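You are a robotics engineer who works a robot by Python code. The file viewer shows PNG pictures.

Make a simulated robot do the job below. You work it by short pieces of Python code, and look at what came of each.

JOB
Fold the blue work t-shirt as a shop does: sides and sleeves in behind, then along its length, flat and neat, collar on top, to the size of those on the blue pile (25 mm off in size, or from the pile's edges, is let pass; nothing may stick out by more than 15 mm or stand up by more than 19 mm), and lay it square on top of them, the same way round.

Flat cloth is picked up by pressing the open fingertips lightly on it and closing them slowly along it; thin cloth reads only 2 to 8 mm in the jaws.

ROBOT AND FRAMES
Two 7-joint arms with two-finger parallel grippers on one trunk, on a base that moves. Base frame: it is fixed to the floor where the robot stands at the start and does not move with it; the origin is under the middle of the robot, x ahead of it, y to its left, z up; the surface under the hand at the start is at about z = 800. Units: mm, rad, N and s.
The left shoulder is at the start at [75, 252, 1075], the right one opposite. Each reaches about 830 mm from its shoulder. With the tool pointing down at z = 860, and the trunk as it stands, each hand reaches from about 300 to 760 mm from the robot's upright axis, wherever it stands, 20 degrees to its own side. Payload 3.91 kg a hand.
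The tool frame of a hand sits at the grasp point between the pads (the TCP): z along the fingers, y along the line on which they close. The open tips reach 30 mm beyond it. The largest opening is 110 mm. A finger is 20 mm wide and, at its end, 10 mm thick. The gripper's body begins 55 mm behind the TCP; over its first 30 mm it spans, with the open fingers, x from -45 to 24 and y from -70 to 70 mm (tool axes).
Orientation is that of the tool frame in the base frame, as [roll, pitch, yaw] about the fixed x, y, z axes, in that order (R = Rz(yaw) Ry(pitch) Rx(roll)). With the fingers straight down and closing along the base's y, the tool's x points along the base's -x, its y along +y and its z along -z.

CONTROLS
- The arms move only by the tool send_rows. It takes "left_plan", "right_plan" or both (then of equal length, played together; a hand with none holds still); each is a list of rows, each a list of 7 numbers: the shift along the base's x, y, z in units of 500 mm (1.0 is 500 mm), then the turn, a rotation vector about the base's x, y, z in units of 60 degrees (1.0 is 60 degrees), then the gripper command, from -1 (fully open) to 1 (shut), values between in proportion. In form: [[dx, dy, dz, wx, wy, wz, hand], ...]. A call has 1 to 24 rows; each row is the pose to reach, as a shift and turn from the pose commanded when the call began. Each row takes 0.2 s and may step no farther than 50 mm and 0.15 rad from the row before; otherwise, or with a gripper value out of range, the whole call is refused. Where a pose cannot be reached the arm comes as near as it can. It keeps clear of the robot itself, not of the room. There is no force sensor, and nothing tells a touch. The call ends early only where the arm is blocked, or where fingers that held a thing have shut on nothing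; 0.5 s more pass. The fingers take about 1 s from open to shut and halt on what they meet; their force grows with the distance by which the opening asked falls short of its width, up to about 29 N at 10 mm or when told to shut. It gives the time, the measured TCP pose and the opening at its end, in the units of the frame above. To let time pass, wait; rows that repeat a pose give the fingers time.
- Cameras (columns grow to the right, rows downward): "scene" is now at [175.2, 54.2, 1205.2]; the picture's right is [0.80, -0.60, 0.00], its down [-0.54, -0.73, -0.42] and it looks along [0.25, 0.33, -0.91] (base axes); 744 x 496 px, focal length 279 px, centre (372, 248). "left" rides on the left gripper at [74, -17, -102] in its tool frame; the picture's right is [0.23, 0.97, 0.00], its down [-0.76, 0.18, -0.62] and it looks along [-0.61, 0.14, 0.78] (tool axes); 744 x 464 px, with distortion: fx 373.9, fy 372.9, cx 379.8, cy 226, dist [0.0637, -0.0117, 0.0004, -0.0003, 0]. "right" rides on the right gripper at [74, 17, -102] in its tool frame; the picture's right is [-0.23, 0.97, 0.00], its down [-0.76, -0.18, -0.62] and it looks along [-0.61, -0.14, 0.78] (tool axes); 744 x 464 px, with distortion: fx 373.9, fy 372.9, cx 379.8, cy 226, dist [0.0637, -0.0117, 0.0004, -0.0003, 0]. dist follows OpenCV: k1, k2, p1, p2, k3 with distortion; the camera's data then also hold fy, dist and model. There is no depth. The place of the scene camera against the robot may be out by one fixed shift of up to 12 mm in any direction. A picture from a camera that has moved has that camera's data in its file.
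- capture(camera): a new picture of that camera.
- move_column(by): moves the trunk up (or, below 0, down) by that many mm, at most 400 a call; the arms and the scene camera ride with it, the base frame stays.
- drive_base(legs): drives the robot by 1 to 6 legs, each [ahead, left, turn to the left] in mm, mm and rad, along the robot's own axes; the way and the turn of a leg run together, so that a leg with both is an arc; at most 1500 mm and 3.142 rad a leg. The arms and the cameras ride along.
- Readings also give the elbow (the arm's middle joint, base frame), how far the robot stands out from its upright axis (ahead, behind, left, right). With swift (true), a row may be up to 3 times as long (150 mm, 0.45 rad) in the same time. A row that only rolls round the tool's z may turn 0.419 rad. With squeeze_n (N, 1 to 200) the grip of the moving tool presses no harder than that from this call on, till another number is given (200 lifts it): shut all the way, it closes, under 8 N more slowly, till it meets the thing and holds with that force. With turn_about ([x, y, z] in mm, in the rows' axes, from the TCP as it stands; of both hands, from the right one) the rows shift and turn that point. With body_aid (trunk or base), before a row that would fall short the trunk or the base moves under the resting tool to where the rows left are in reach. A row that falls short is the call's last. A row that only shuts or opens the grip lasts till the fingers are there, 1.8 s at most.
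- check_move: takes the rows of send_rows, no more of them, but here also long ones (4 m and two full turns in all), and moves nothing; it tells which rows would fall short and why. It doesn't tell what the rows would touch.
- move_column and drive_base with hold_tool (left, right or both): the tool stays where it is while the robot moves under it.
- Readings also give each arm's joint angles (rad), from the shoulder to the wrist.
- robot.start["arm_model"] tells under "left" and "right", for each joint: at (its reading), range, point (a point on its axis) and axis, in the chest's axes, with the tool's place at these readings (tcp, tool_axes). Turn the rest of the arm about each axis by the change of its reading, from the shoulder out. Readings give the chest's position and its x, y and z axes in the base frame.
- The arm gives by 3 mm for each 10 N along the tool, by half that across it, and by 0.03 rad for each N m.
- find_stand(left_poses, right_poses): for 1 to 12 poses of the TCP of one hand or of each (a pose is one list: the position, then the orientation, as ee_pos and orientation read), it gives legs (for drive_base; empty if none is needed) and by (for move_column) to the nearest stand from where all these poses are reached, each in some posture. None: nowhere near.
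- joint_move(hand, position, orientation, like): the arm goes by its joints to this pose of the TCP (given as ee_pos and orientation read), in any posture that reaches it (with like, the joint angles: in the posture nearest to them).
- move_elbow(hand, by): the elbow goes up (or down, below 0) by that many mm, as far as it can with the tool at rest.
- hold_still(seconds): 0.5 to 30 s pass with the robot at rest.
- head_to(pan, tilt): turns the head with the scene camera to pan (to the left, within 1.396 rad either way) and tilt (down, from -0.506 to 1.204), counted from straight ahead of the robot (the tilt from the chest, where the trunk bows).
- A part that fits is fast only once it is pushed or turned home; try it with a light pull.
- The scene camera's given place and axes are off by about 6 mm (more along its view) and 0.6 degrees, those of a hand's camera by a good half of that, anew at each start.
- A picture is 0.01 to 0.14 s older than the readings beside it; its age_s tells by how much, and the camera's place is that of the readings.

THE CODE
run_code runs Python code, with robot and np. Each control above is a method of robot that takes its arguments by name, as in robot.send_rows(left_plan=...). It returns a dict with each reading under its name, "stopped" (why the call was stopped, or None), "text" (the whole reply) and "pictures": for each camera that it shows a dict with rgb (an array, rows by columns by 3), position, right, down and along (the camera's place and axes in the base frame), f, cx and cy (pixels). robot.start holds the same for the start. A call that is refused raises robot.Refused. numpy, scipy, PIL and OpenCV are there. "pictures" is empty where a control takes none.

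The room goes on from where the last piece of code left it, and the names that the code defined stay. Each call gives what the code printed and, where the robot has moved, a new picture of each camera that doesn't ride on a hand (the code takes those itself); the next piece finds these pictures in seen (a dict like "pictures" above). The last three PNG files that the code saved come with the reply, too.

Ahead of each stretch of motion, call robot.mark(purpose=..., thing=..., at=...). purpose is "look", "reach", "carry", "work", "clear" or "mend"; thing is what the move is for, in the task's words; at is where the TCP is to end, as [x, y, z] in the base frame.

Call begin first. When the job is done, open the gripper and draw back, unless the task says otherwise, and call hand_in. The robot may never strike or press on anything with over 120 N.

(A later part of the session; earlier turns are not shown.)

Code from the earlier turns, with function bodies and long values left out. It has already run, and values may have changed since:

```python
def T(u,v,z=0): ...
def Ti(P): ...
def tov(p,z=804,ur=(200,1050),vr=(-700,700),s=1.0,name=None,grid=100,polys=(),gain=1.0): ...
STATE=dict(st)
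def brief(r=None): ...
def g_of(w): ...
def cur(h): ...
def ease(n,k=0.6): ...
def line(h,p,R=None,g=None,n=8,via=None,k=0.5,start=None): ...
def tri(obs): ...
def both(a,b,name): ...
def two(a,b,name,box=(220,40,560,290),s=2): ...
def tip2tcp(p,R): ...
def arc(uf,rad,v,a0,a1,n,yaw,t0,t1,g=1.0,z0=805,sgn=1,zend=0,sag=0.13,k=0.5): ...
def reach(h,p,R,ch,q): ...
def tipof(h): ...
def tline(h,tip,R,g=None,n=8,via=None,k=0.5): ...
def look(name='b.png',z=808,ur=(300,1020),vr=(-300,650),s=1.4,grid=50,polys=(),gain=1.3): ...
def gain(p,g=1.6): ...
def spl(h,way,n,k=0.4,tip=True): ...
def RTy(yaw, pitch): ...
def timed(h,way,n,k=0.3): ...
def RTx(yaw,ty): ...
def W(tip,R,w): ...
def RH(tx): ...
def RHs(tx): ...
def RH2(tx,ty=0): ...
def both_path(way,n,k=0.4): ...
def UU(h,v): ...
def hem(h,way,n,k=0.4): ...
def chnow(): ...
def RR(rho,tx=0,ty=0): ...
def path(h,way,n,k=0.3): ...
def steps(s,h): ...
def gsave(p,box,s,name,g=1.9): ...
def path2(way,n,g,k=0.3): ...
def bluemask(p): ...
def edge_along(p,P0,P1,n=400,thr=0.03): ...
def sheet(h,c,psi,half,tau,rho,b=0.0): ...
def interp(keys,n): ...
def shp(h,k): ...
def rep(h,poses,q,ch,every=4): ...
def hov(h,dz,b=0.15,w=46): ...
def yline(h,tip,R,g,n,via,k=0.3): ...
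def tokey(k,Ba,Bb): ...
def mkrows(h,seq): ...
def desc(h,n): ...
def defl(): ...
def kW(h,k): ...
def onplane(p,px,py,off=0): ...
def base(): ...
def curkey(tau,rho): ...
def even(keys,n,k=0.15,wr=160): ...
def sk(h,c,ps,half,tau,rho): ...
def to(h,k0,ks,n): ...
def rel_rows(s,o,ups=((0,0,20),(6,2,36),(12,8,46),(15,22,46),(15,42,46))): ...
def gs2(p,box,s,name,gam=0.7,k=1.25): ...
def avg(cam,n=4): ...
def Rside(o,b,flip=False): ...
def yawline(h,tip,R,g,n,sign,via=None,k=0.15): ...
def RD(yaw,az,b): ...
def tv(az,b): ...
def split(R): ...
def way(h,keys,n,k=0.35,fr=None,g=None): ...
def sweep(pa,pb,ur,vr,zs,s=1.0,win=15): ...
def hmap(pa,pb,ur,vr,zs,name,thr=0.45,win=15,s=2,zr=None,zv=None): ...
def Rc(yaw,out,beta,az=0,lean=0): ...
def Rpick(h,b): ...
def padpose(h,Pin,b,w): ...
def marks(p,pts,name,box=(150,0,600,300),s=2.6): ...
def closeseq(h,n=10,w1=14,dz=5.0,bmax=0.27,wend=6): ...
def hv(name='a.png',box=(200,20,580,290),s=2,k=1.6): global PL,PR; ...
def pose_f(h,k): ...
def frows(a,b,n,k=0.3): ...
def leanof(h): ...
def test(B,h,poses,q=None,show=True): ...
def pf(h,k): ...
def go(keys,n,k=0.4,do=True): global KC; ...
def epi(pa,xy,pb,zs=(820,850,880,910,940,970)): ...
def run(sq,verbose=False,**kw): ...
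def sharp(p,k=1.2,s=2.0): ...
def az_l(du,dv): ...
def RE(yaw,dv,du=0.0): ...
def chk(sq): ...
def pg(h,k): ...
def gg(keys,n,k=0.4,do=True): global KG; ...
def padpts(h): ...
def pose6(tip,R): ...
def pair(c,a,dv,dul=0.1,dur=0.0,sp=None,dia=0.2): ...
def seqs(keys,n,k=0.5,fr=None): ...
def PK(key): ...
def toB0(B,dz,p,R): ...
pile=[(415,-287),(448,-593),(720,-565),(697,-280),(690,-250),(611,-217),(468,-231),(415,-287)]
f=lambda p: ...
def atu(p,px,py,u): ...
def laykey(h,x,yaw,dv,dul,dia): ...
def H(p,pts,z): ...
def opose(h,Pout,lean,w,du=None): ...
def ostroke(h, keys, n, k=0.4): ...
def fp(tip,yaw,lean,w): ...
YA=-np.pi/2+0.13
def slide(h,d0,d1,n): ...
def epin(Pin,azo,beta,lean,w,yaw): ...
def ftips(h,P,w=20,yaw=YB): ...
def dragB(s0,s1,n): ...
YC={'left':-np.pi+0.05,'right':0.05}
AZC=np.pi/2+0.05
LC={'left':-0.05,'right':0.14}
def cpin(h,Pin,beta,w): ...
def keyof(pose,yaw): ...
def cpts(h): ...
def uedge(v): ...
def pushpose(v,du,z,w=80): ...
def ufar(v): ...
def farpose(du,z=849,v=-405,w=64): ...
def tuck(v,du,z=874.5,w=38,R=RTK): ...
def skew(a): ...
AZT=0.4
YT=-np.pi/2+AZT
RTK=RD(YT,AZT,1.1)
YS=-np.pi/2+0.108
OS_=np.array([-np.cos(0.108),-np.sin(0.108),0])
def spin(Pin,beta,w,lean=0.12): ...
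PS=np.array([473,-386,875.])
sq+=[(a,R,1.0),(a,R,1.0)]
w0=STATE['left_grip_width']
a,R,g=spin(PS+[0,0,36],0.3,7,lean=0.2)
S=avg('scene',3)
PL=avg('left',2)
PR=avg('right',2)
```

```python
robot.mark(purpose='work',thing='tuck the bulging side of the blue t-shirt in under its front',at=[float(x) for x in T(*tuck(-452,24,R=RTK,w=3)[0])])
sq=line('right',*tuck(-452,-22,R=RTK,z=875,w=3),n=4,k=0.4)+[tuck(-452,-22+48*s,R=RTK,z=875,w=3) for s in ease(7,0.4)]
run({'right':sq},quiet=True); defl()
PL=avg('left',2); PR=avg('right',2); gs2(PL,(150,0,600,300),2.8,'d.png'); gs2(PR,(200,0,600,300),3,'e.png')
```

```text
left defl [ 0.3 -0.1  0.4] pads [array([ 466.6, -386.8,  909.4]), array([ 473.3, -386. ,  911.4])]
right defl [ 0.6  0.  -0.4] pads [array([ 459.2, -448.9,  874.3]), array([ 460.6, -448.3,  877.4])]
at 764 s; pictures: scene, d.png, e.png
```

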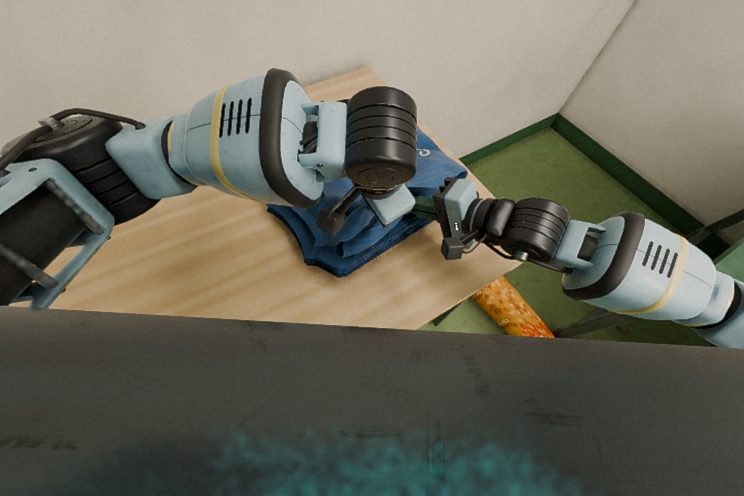

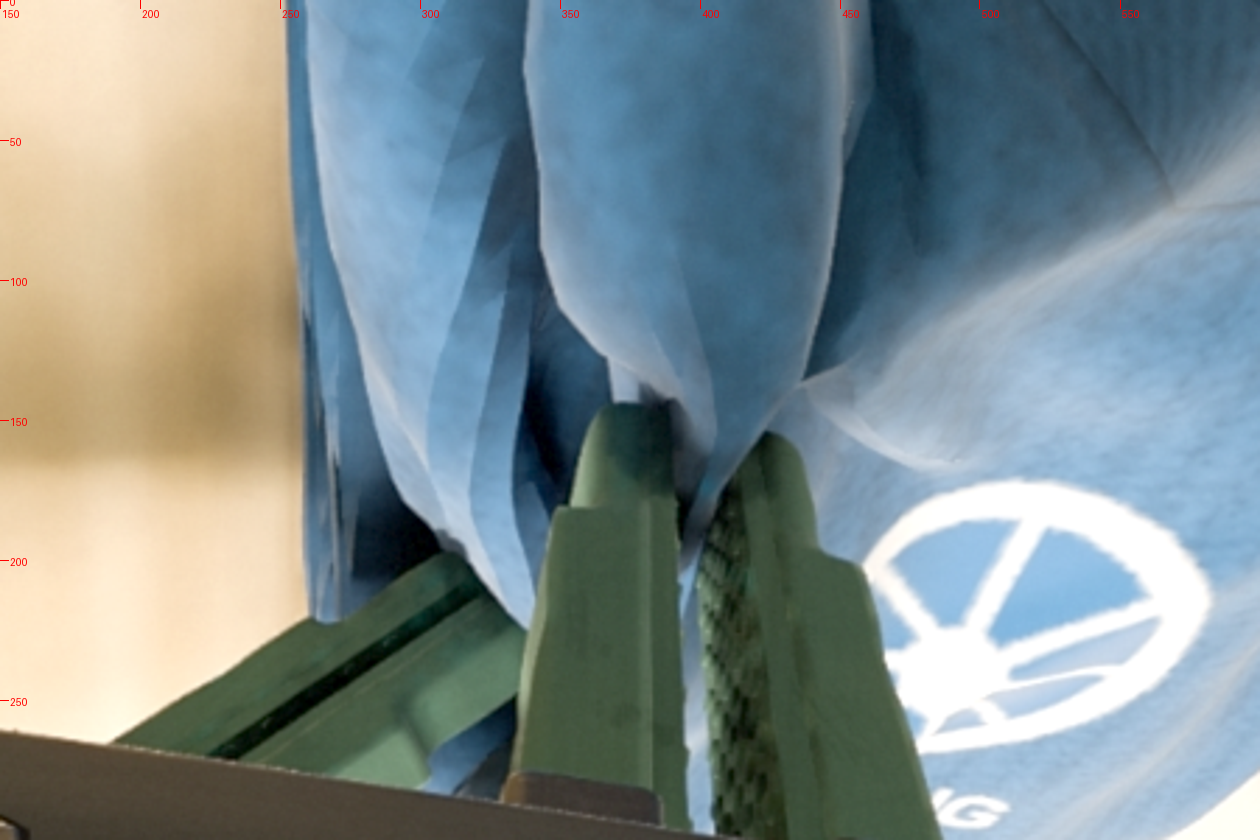

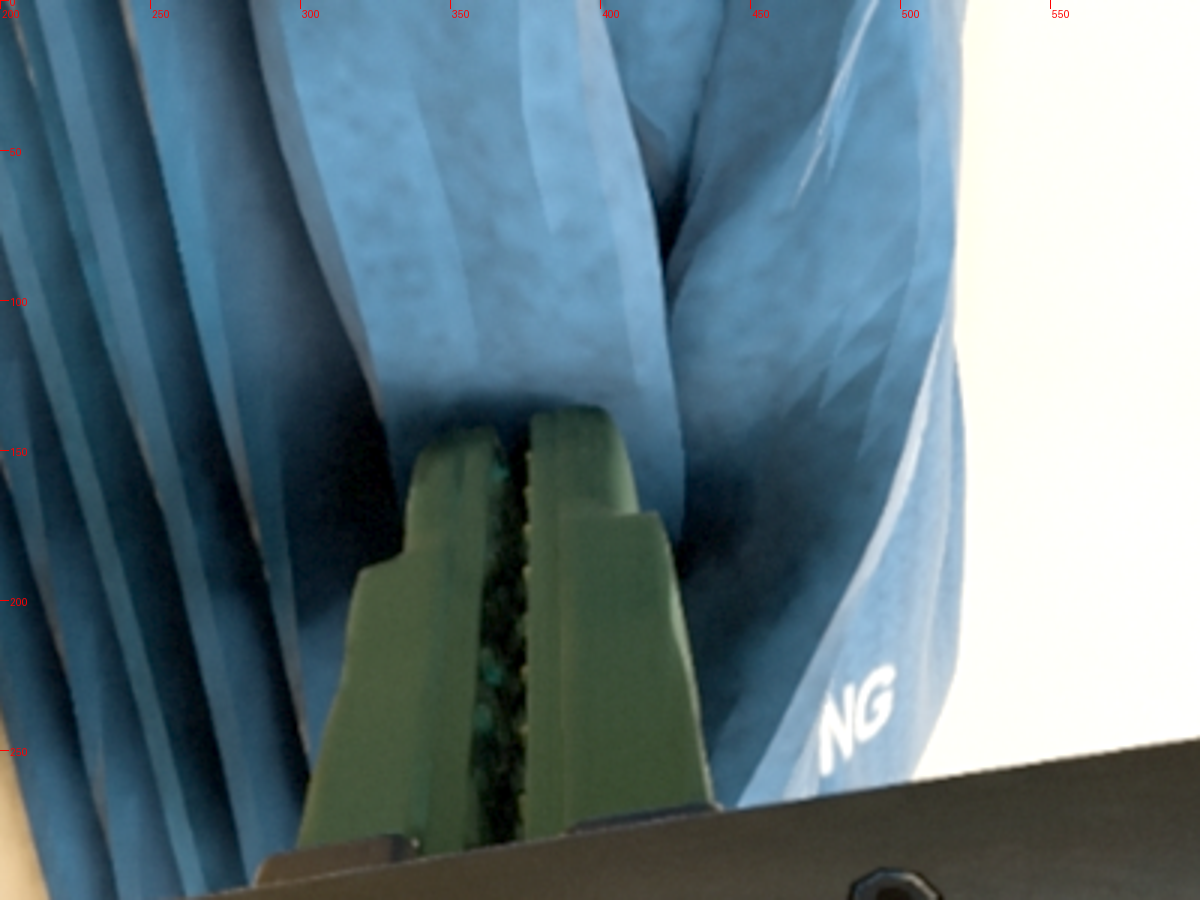

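```python
a1,R1,_=spin(PS+[-16,3,34],0.3,7,lean=0.2); a2,R2,_=spin(PS+[-26,6,16],0.3,7,lean=0.15)
L=tline('left',a2+30*R2[:,2],R2,1.0,n=6,via=a1+30*R1[:,2]+[-6,0,0],k=0.5)
Rr=[cur('right')]*4+[tuck(-452,26-s*62,R=RTK,z=875,w=3) for s in ease(7,0.4)]
L=L+[L[-1]]*5
robot.mark(purpose='work',thing="lay the front's edge of the blue t-shirt over the tucked side",at=[float(x) for x in T(*a2)])
run({'left':L,'right':Rr},quiet=True); defl(); print(STATE['left_grip_width'])
PL=avg('left',2); PR=avg('right',2); gs2(PL,(150,0,600,300),2.8,'d.png'); gs2(PR,(200,0,600,300),3,'e.png')
S=avg('scene',3); gs2(S,(260,130,480,290),5.5,'c.png')
```

```text
left defl [ 0.3 -0.2  0.7] pads [array([ 440.5, -381.1,  889.6]), array([ 447.2, -380.4,  891.7])]
right defl [ 0.  -0.  -0.3] pads [array([ 396.7, -455.7,  874.6]), array([ 398. , -455.1,  877.4])]
7.0
at 767 s; pictures: scene, d.png, e.png, c.png
```

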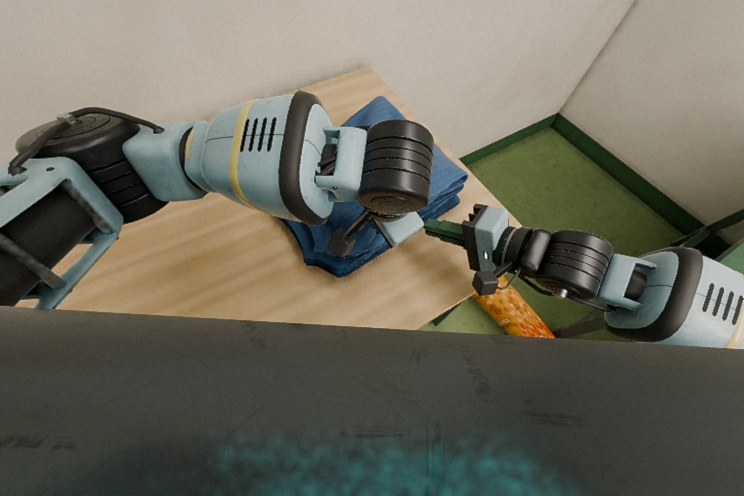

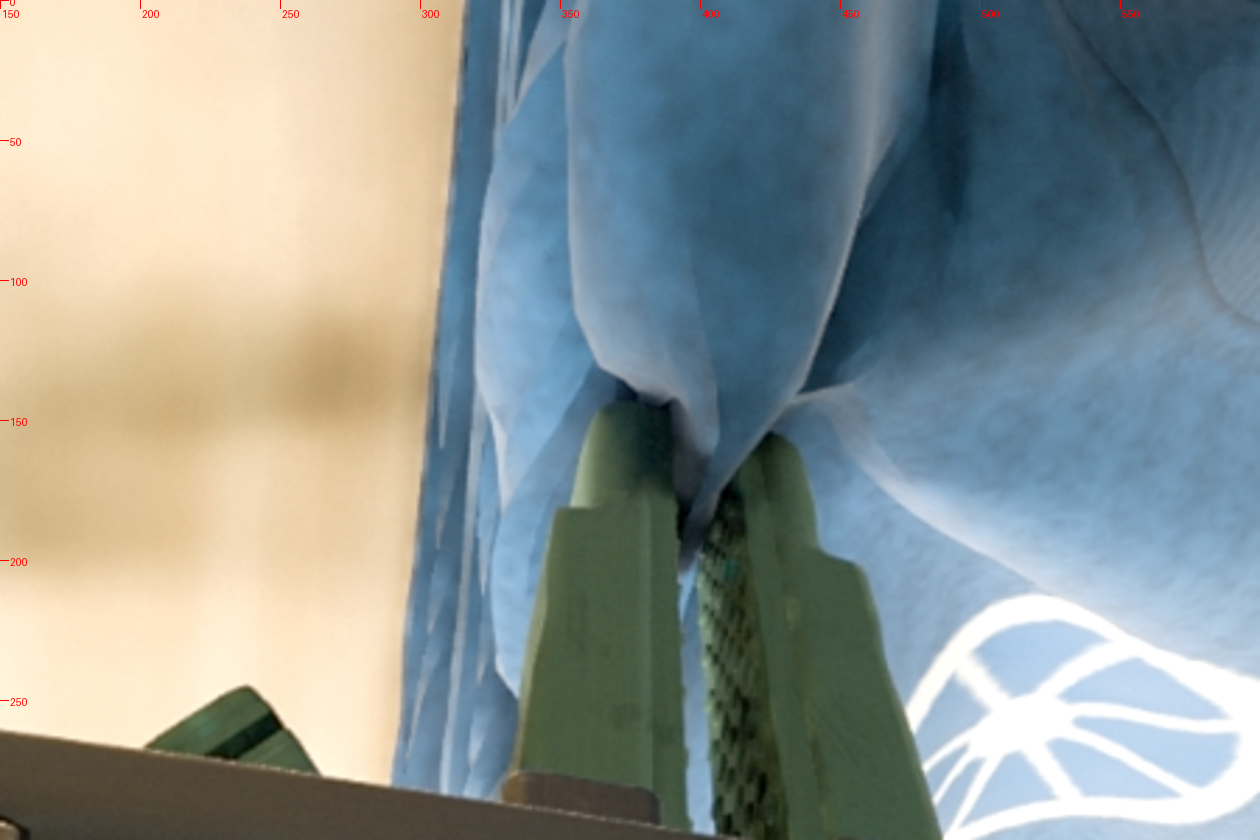

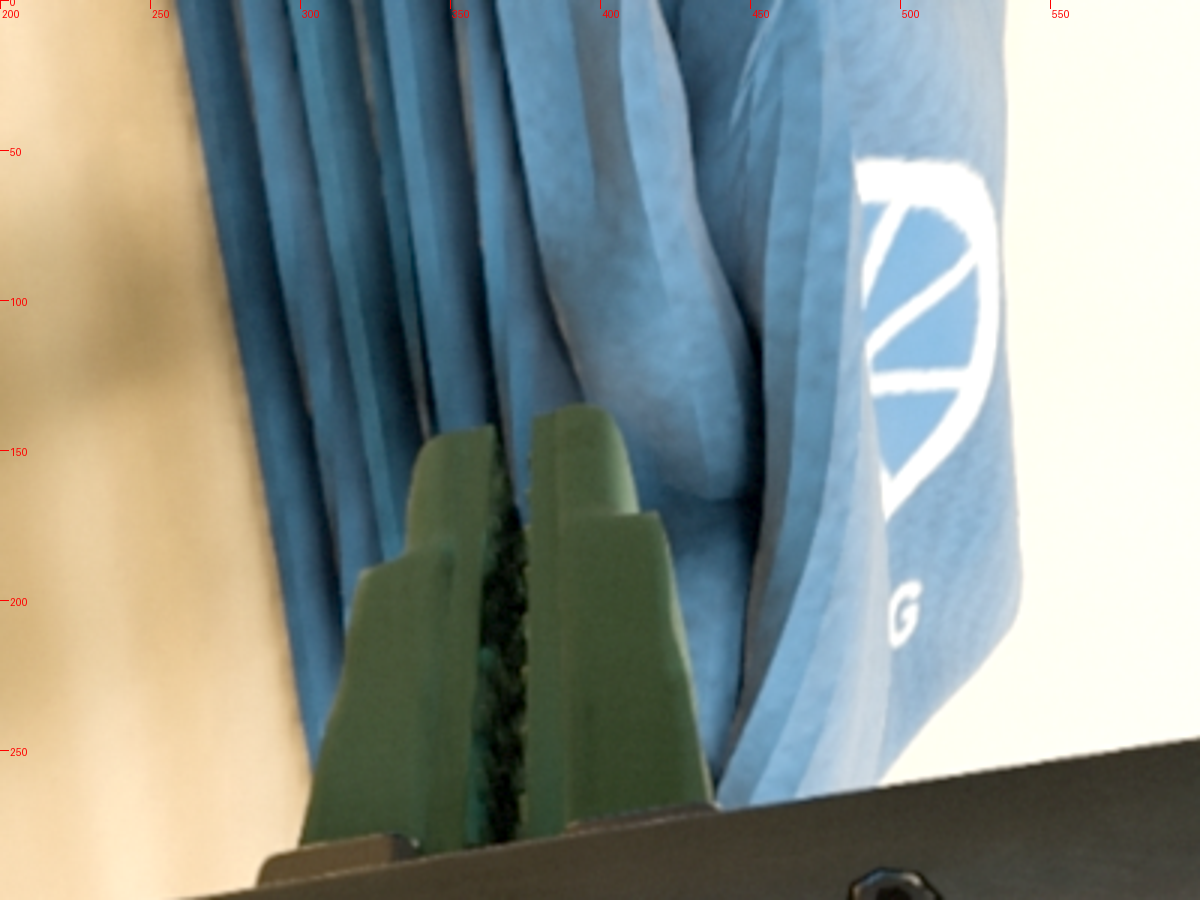

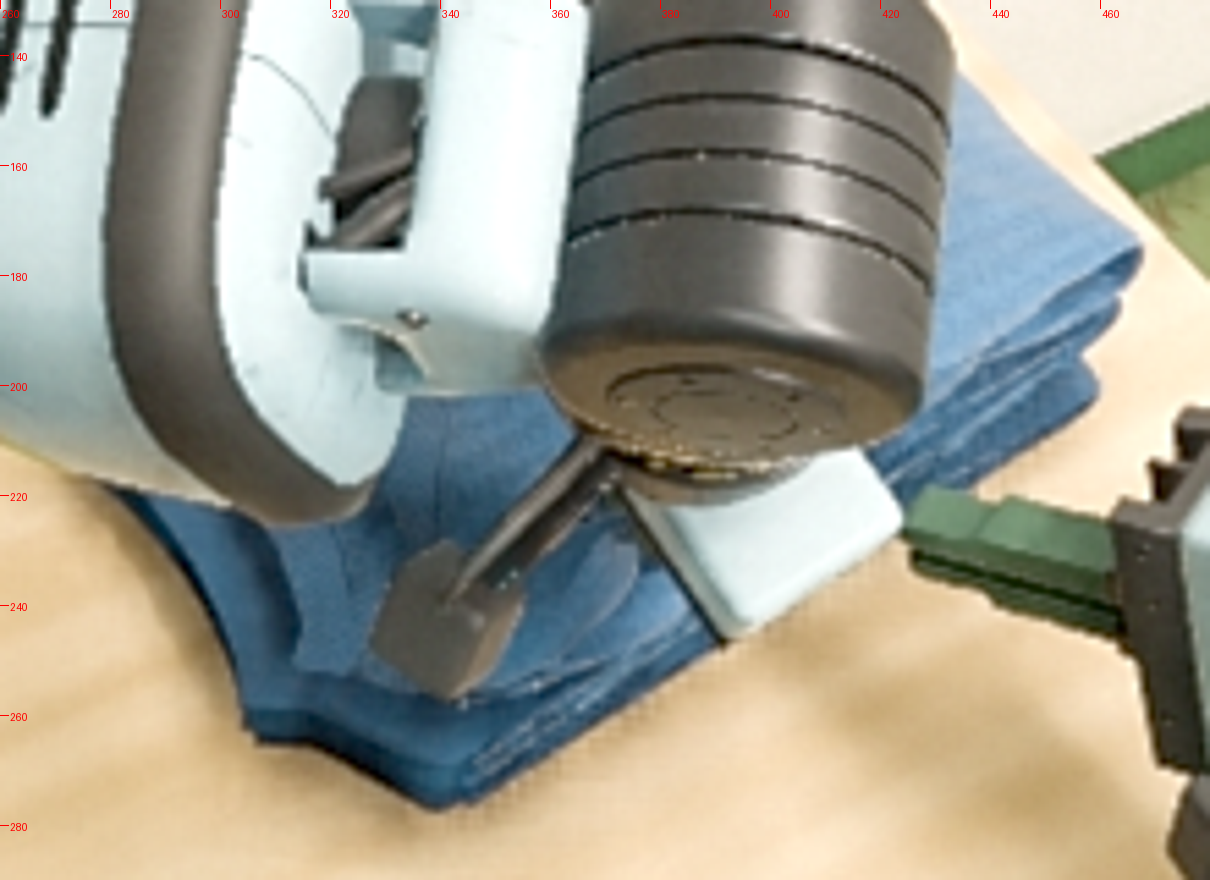

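```python
P0=PS+[-26,6,13]
sq=[spin(P0,0.2,15,0.15),spin(P0+[-1,0,-2],0.1,28,0.14),spin(P0+[-9,0,-3],0.05,34,0.13),spin(P0+[-19,0,-4],0.03,36,0.12),spin(P0+[-27,0,-3],0.03,36,0.12),spin(P0+[-30,0,14],0.02,38,0.12)]
robot.mark(purpose='clear',thing="front's edge of the blue t-shirt",at=[float(x) for x in T(650,-330,1060)])
run({'left':sq},quiet=True)
sq={'left':way('left',[([440,-365,965],YS,YS,0.12),([570,-325,1010],YS,YS,0.14),([655,-300,1020],YS,YS,0.16)],17,k=0.5,g=g_of(72)),
    'right':way('right',[([385,-470,915],YT-0.05,AZT,0.8),([405,-480,975],YS+0.1,0.1,0.4),([450,-470,1000],YS,-1.2,0.06)],17,k=0.5,g=g_of(72))}
print({h:steps(sq[h],h) for h in sq})
if run(sq):
    S49=S=avg('scene',6); PL49=PL=avg('left',3); PR49=PR=avg('right',3)
    gs2(S,(240,85,480,290),5.5,'a.png'); gs2(PL,(0,0,744,320),1.8,'b.png'); gs2(PR,(0,0,744,320),1.8,'c.png')
```

```text
{'left': array([37.808,  0.006]), 'right': array([18.651,  0.109])}
t 772.8 stopped None base [  78.4 -136.4] -0.582 chest [133.5, -136.8, 1182.1]
  left [ 654.3 -295.5 1049.9] rot [-0.119 -0.124 -1.458] w 72.4 q [1.831, 0.604, -1.169, 1.541, 1.443, -1.73, 0.016] elb [ 595.   23. 1146.]
  right [ 450.3 -468.  1029.7] rot [-0.029 -0.058 -1.466] w 72.4 q [1.909, 0.379, -1.36, 1.691, -1.662, 1.785, -0.967] elb [ 200. -634. 1161.]
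at 773 s; pictures: scene, a.png, b.png, c.png
```

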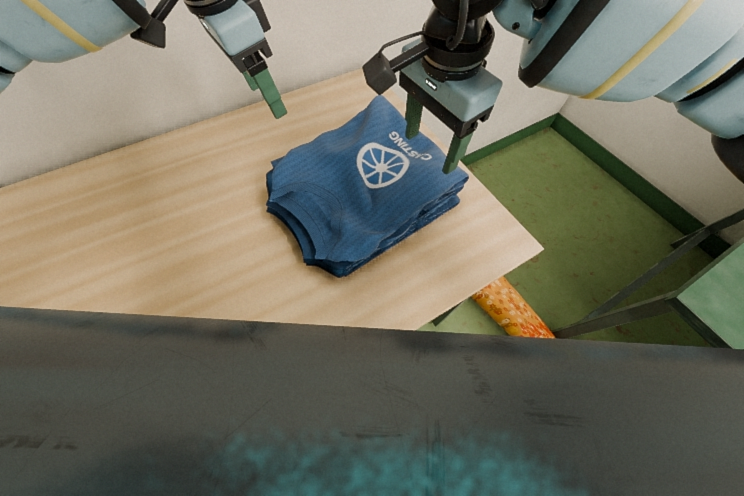

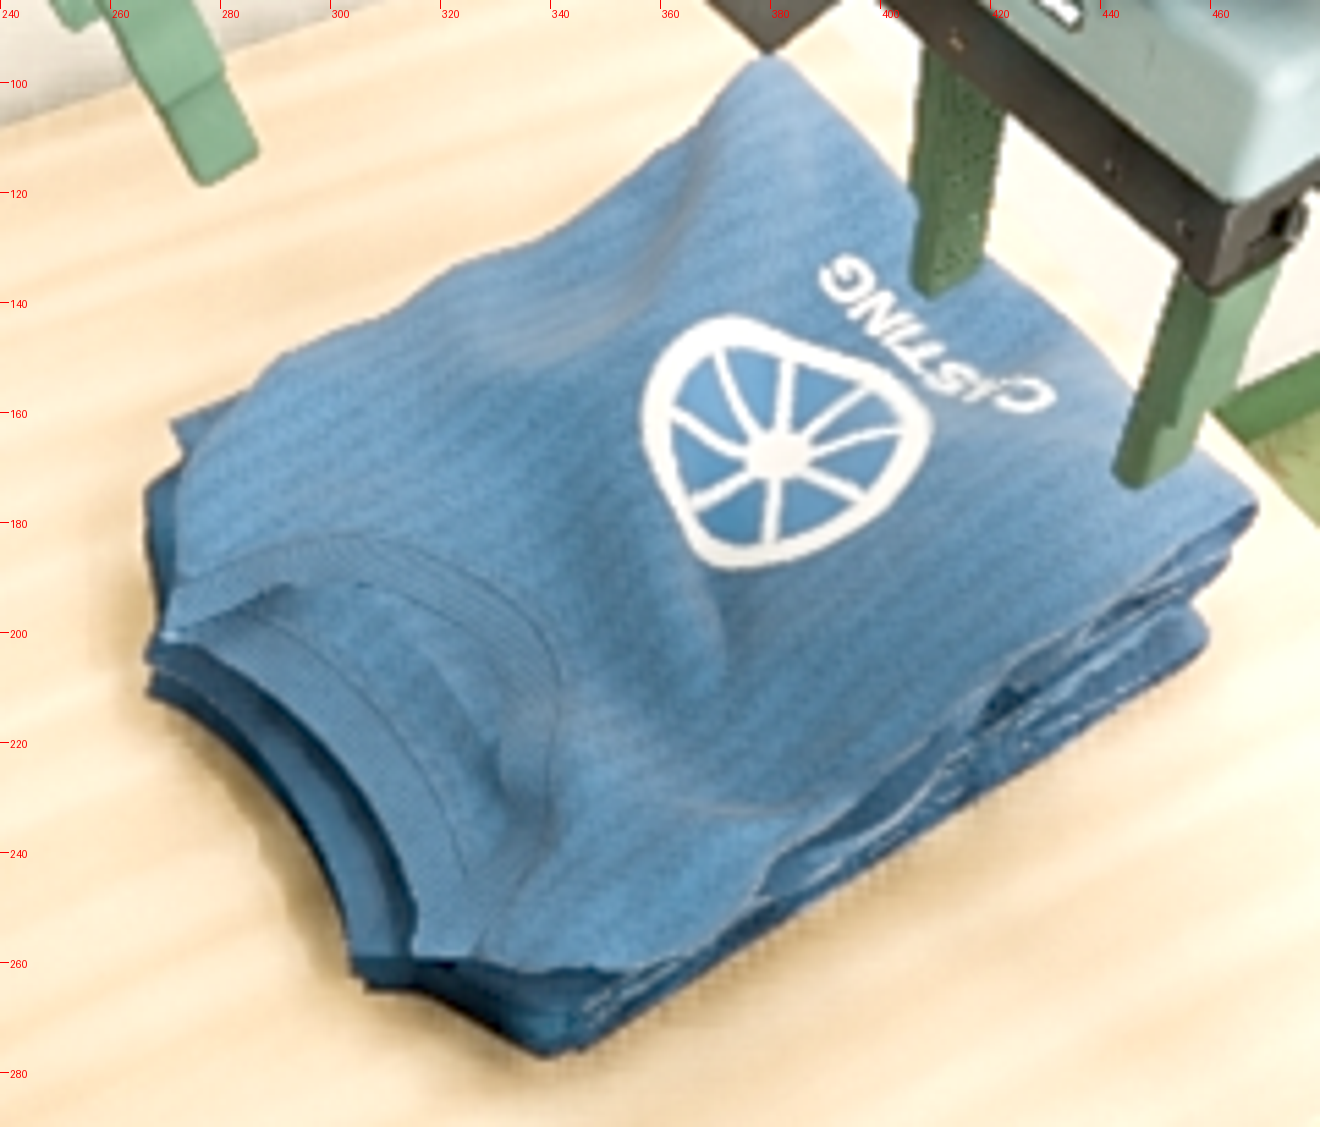

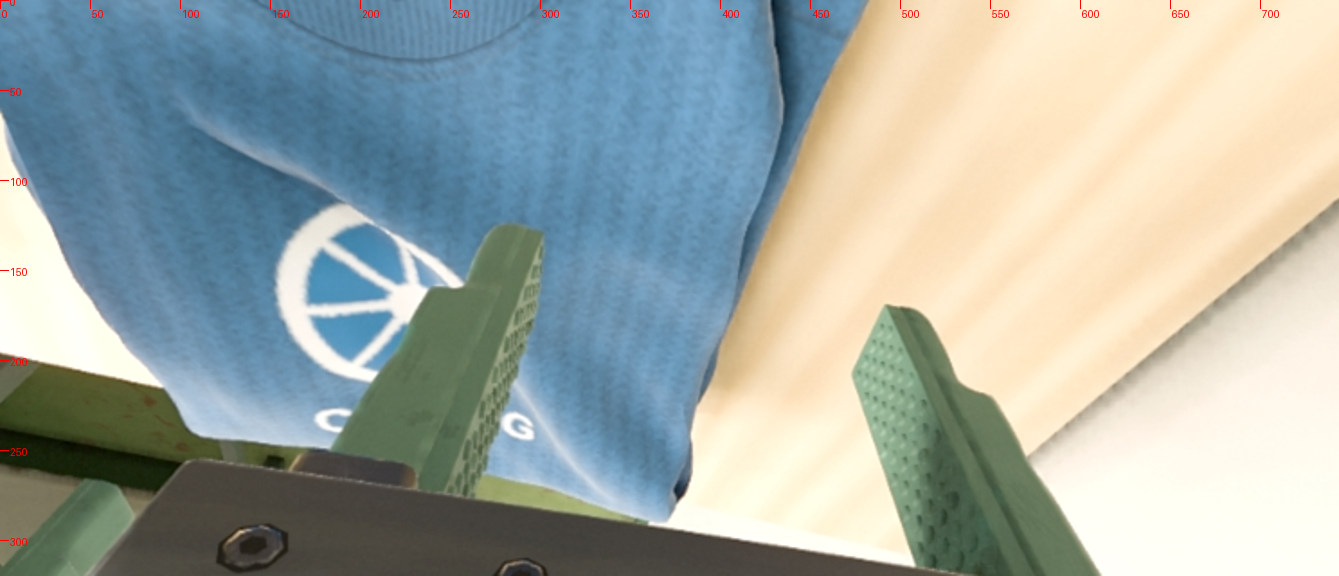

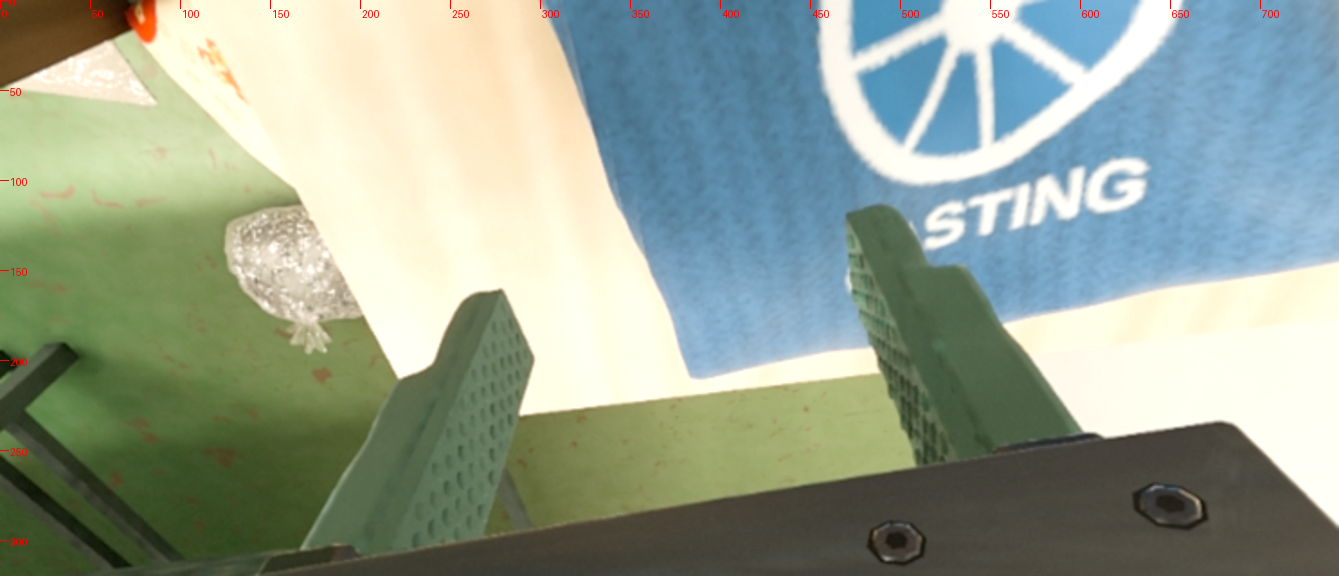

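```python
tov(S,z=872,ur=(380,760),vr=(-630,-190),s=2.4,name='a.png',grid=50,gain=1.6,polys=[pile])
tov(PL,z=876,ur=(380,760),vr=(-630,-190),s=2.4,name='b.png',grid=50,gain=1.2,polys=[pile])
tov(PR,z=878,ur=(380,760),vr=(-630,-190),s=2.4,name='c.png',grid=50,gain=1.2,polys=[pile])
print('tips',H(S,[(314.5,259),(269,201)],864),'logo',tri([(S,381,168),(PR,537,14),(PL,226,168)]),'G',tri([(S,392,134),(PR,626,99),(PL,289,237)]),'far fold corner',tri([(S,380,95),(PL,368,289)]),'near fold corner',tri([(S,468,177),(PR,386,210),(PL,105,241)]))
```

```text
tips [(444, -252), (599, -228)] logo (array([ 551.5, -454.8,  880.4]), [array([ 2.2, -1. ]), array([ 4.8, -5.4]), array([-0.7, -3.3])]) G (array([ 616.1, -516.8,  887.2]), [array([ 0.6, -0.5]), array([4.6, 2.1]), array([-1.2, -3.9])]) far fold corner (array([ 710.6, -542.1,  911.8]), [array([ 0.3, -1.4]), array([-0.4, -2.5])]) near fold corner (array([ 445.4, -582. ,  892.3]), [array([ 0.8, -2.7]), array([-1.4,  1.3]), array([ 0.3, -5.5])])
at 773 s; pictures: a.png, b.png, c.png
```

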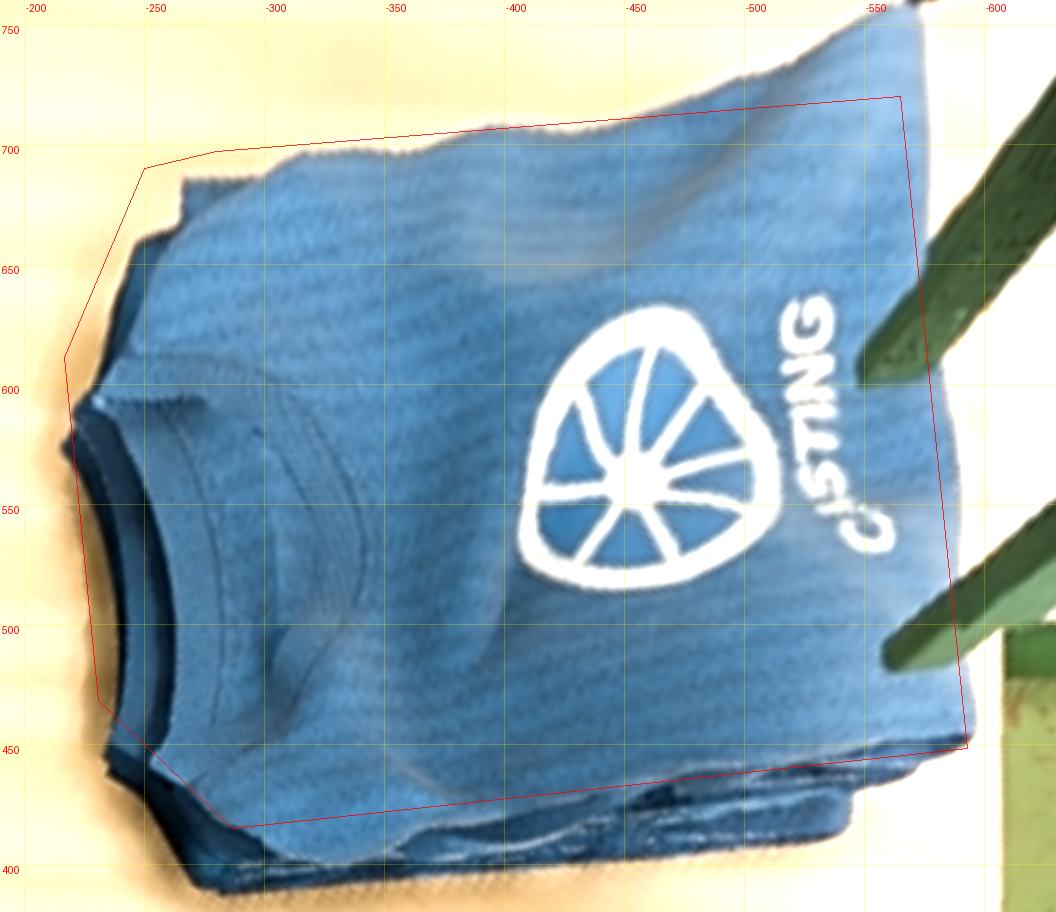

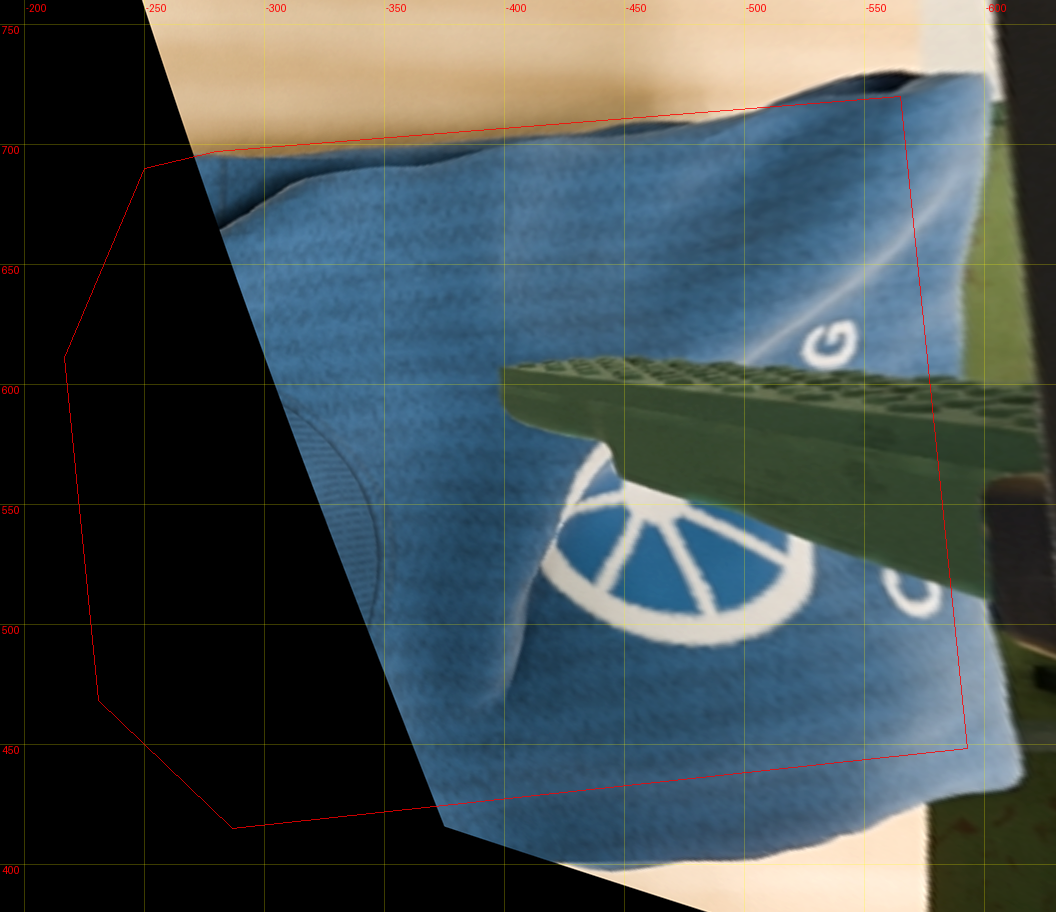

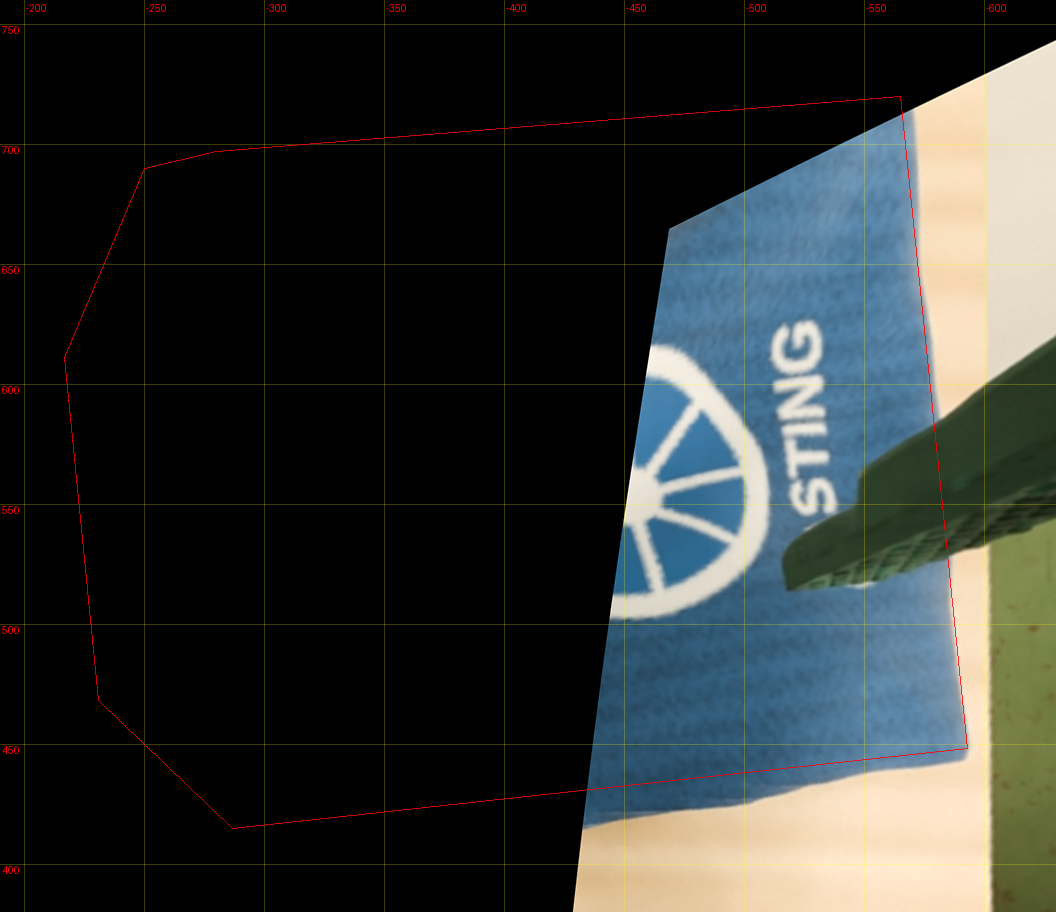

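```python
S=avg('scene',6); PL=avg('left',4); PR=avg('right',4)
brief()
gs2(S,(240,85,480,290),5.5,'a.png')
gs2(PL,(0,0,744,464),1.8,'b.png'); gs2(PR,(0,0,744,464),1.8,'c.png')
print(YC,LC,AZC,YS,YA,OS_)
```

```text
t 772.8 stopped None base [  78.4 -136.4] -0.582 chest [133.5, -136.8, 1182.1]
  left [ 654.3 -295.5 1049.9] rot [-0.119 -0.124 -1.458] w 72.4 q [1.831, 0.604, -1.169, 1.541, 1.443, -1.73, 0.016] elb [ 595.   23. 1146.]
  right [ 450.3 -468.  1029.7] rot [-0.029 -0.058 -1.466] w 72.4 q [1.909, 0.379, -1.36, 1.691, -1.662, 1.785, -0.967] elb [ 200. -634. 1161.]
{'left': -3.0915926535897933, 'right': 0.05} {'left': -0.05, 'right': 0.14} 1.6207963267948966 -1.4627963267948965 -1.4407963267948967 [-0.994 -0.108  0.   ]
at 773 s; pictures: a.png, b.png, c.png
```

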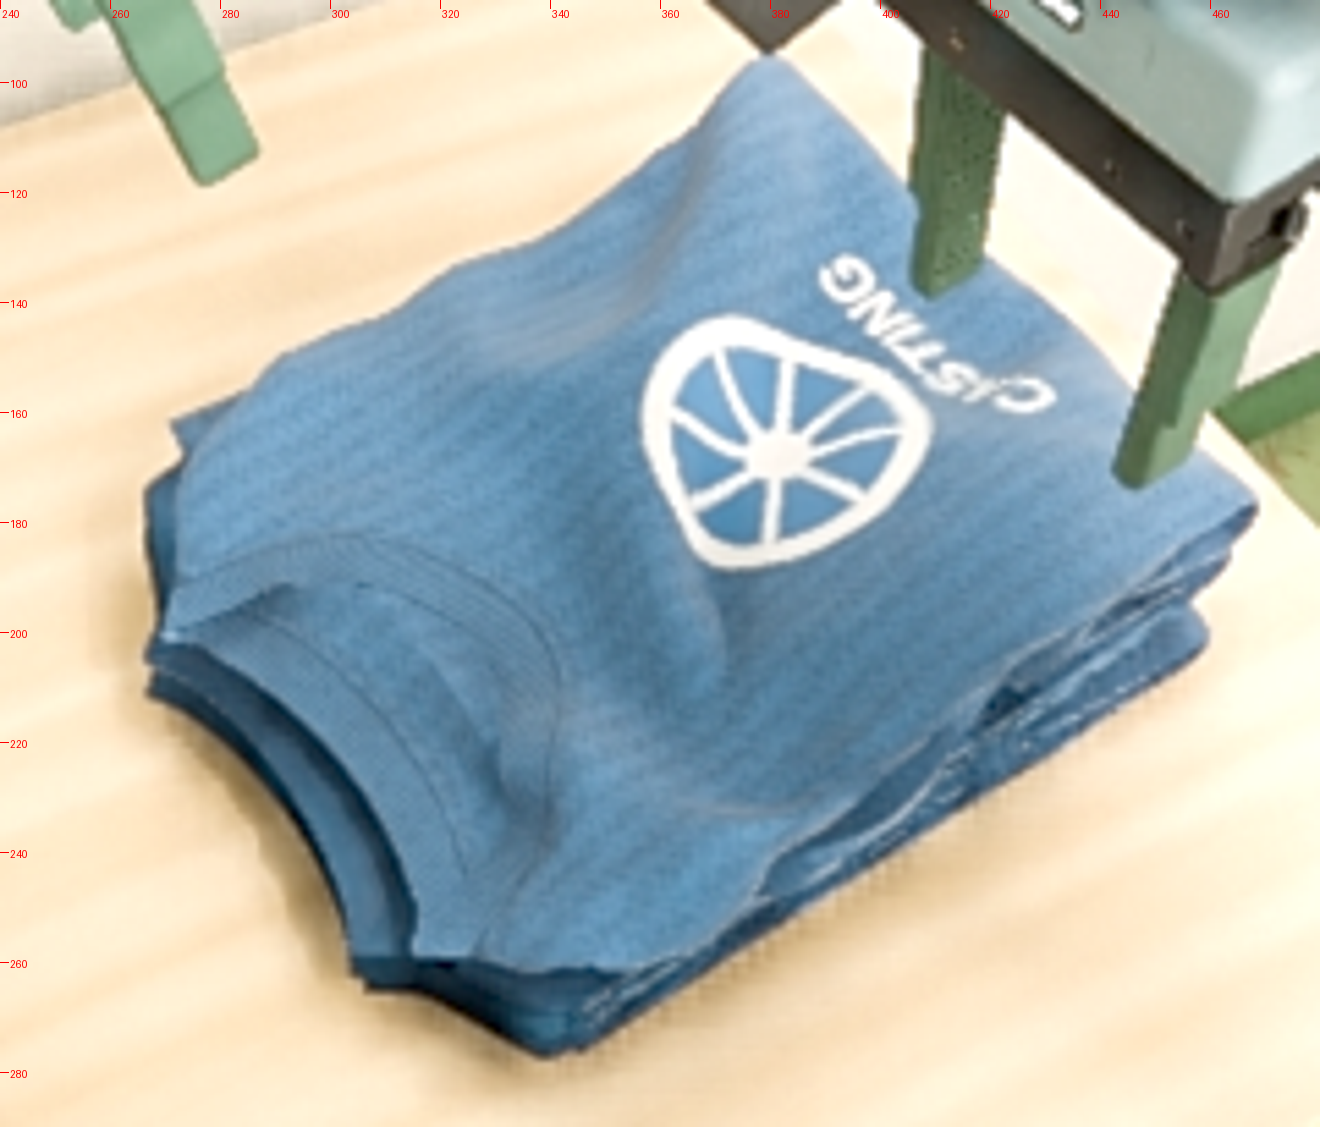

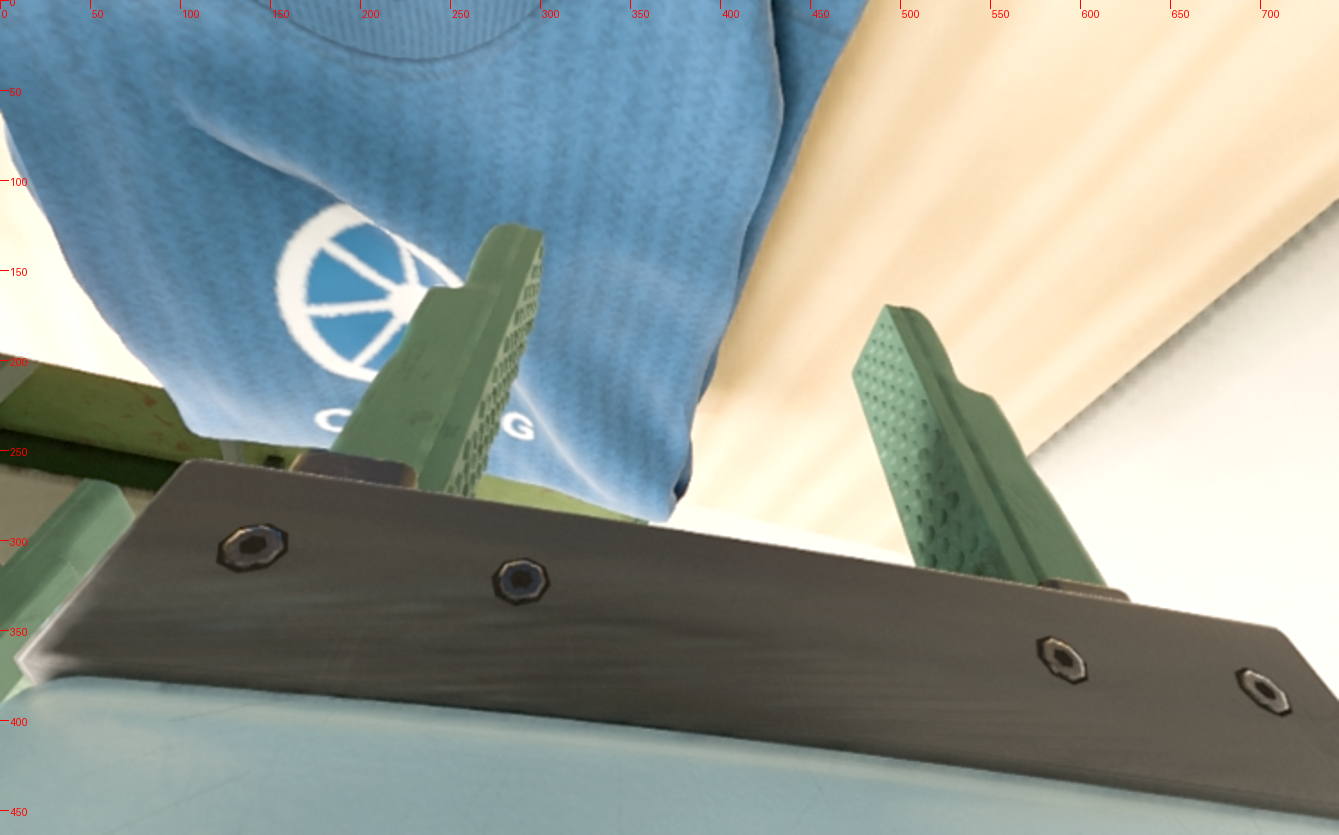

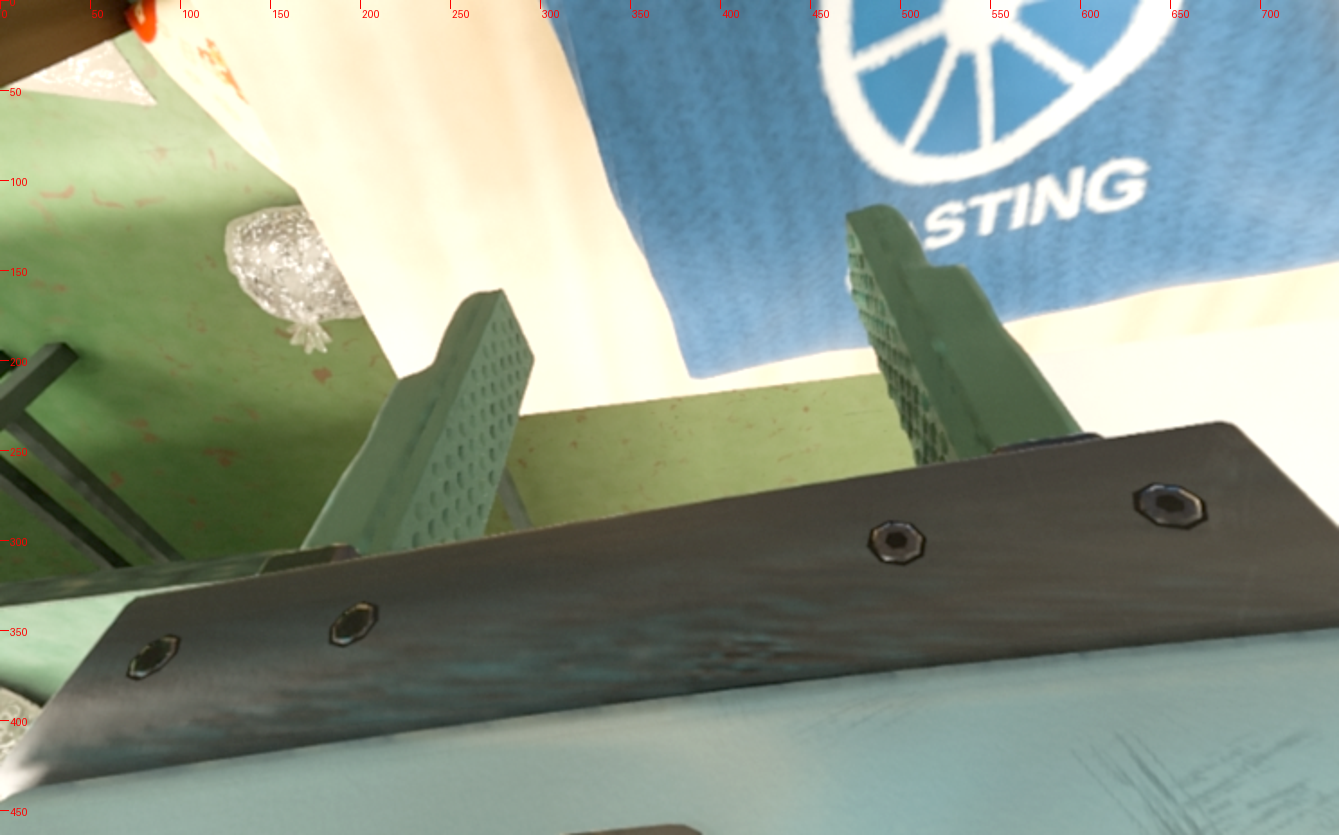

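```python
pl=pile+[pile[0]]
tov(S,z=866,ur=(370,760),vr=(-640,-180),s=2.5,name='a.png',grid=50,polys=[pl],gain=1.4)
tov(PL,z=868,ur=(370,760),vr=(-640,-180),s=2.5,name='b.png',grid=50,polys=[pl],gain=1.2)
print(Ti(S['position']))
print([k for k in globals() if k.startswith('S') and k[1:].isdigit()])
```

```text
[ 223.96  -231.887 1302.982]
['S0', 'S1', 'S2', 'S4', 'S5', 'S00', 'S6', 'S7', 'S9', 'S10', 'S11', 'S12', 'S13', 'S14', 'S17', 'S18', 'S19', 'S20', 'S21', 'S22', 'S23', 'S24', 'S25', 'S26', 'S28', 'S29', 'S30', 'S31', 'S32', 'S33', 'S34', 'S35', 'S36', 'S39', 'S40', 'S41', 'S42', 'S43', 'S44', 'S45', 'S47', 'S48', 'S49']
at 773 s; pictures: a.png, b.png
```

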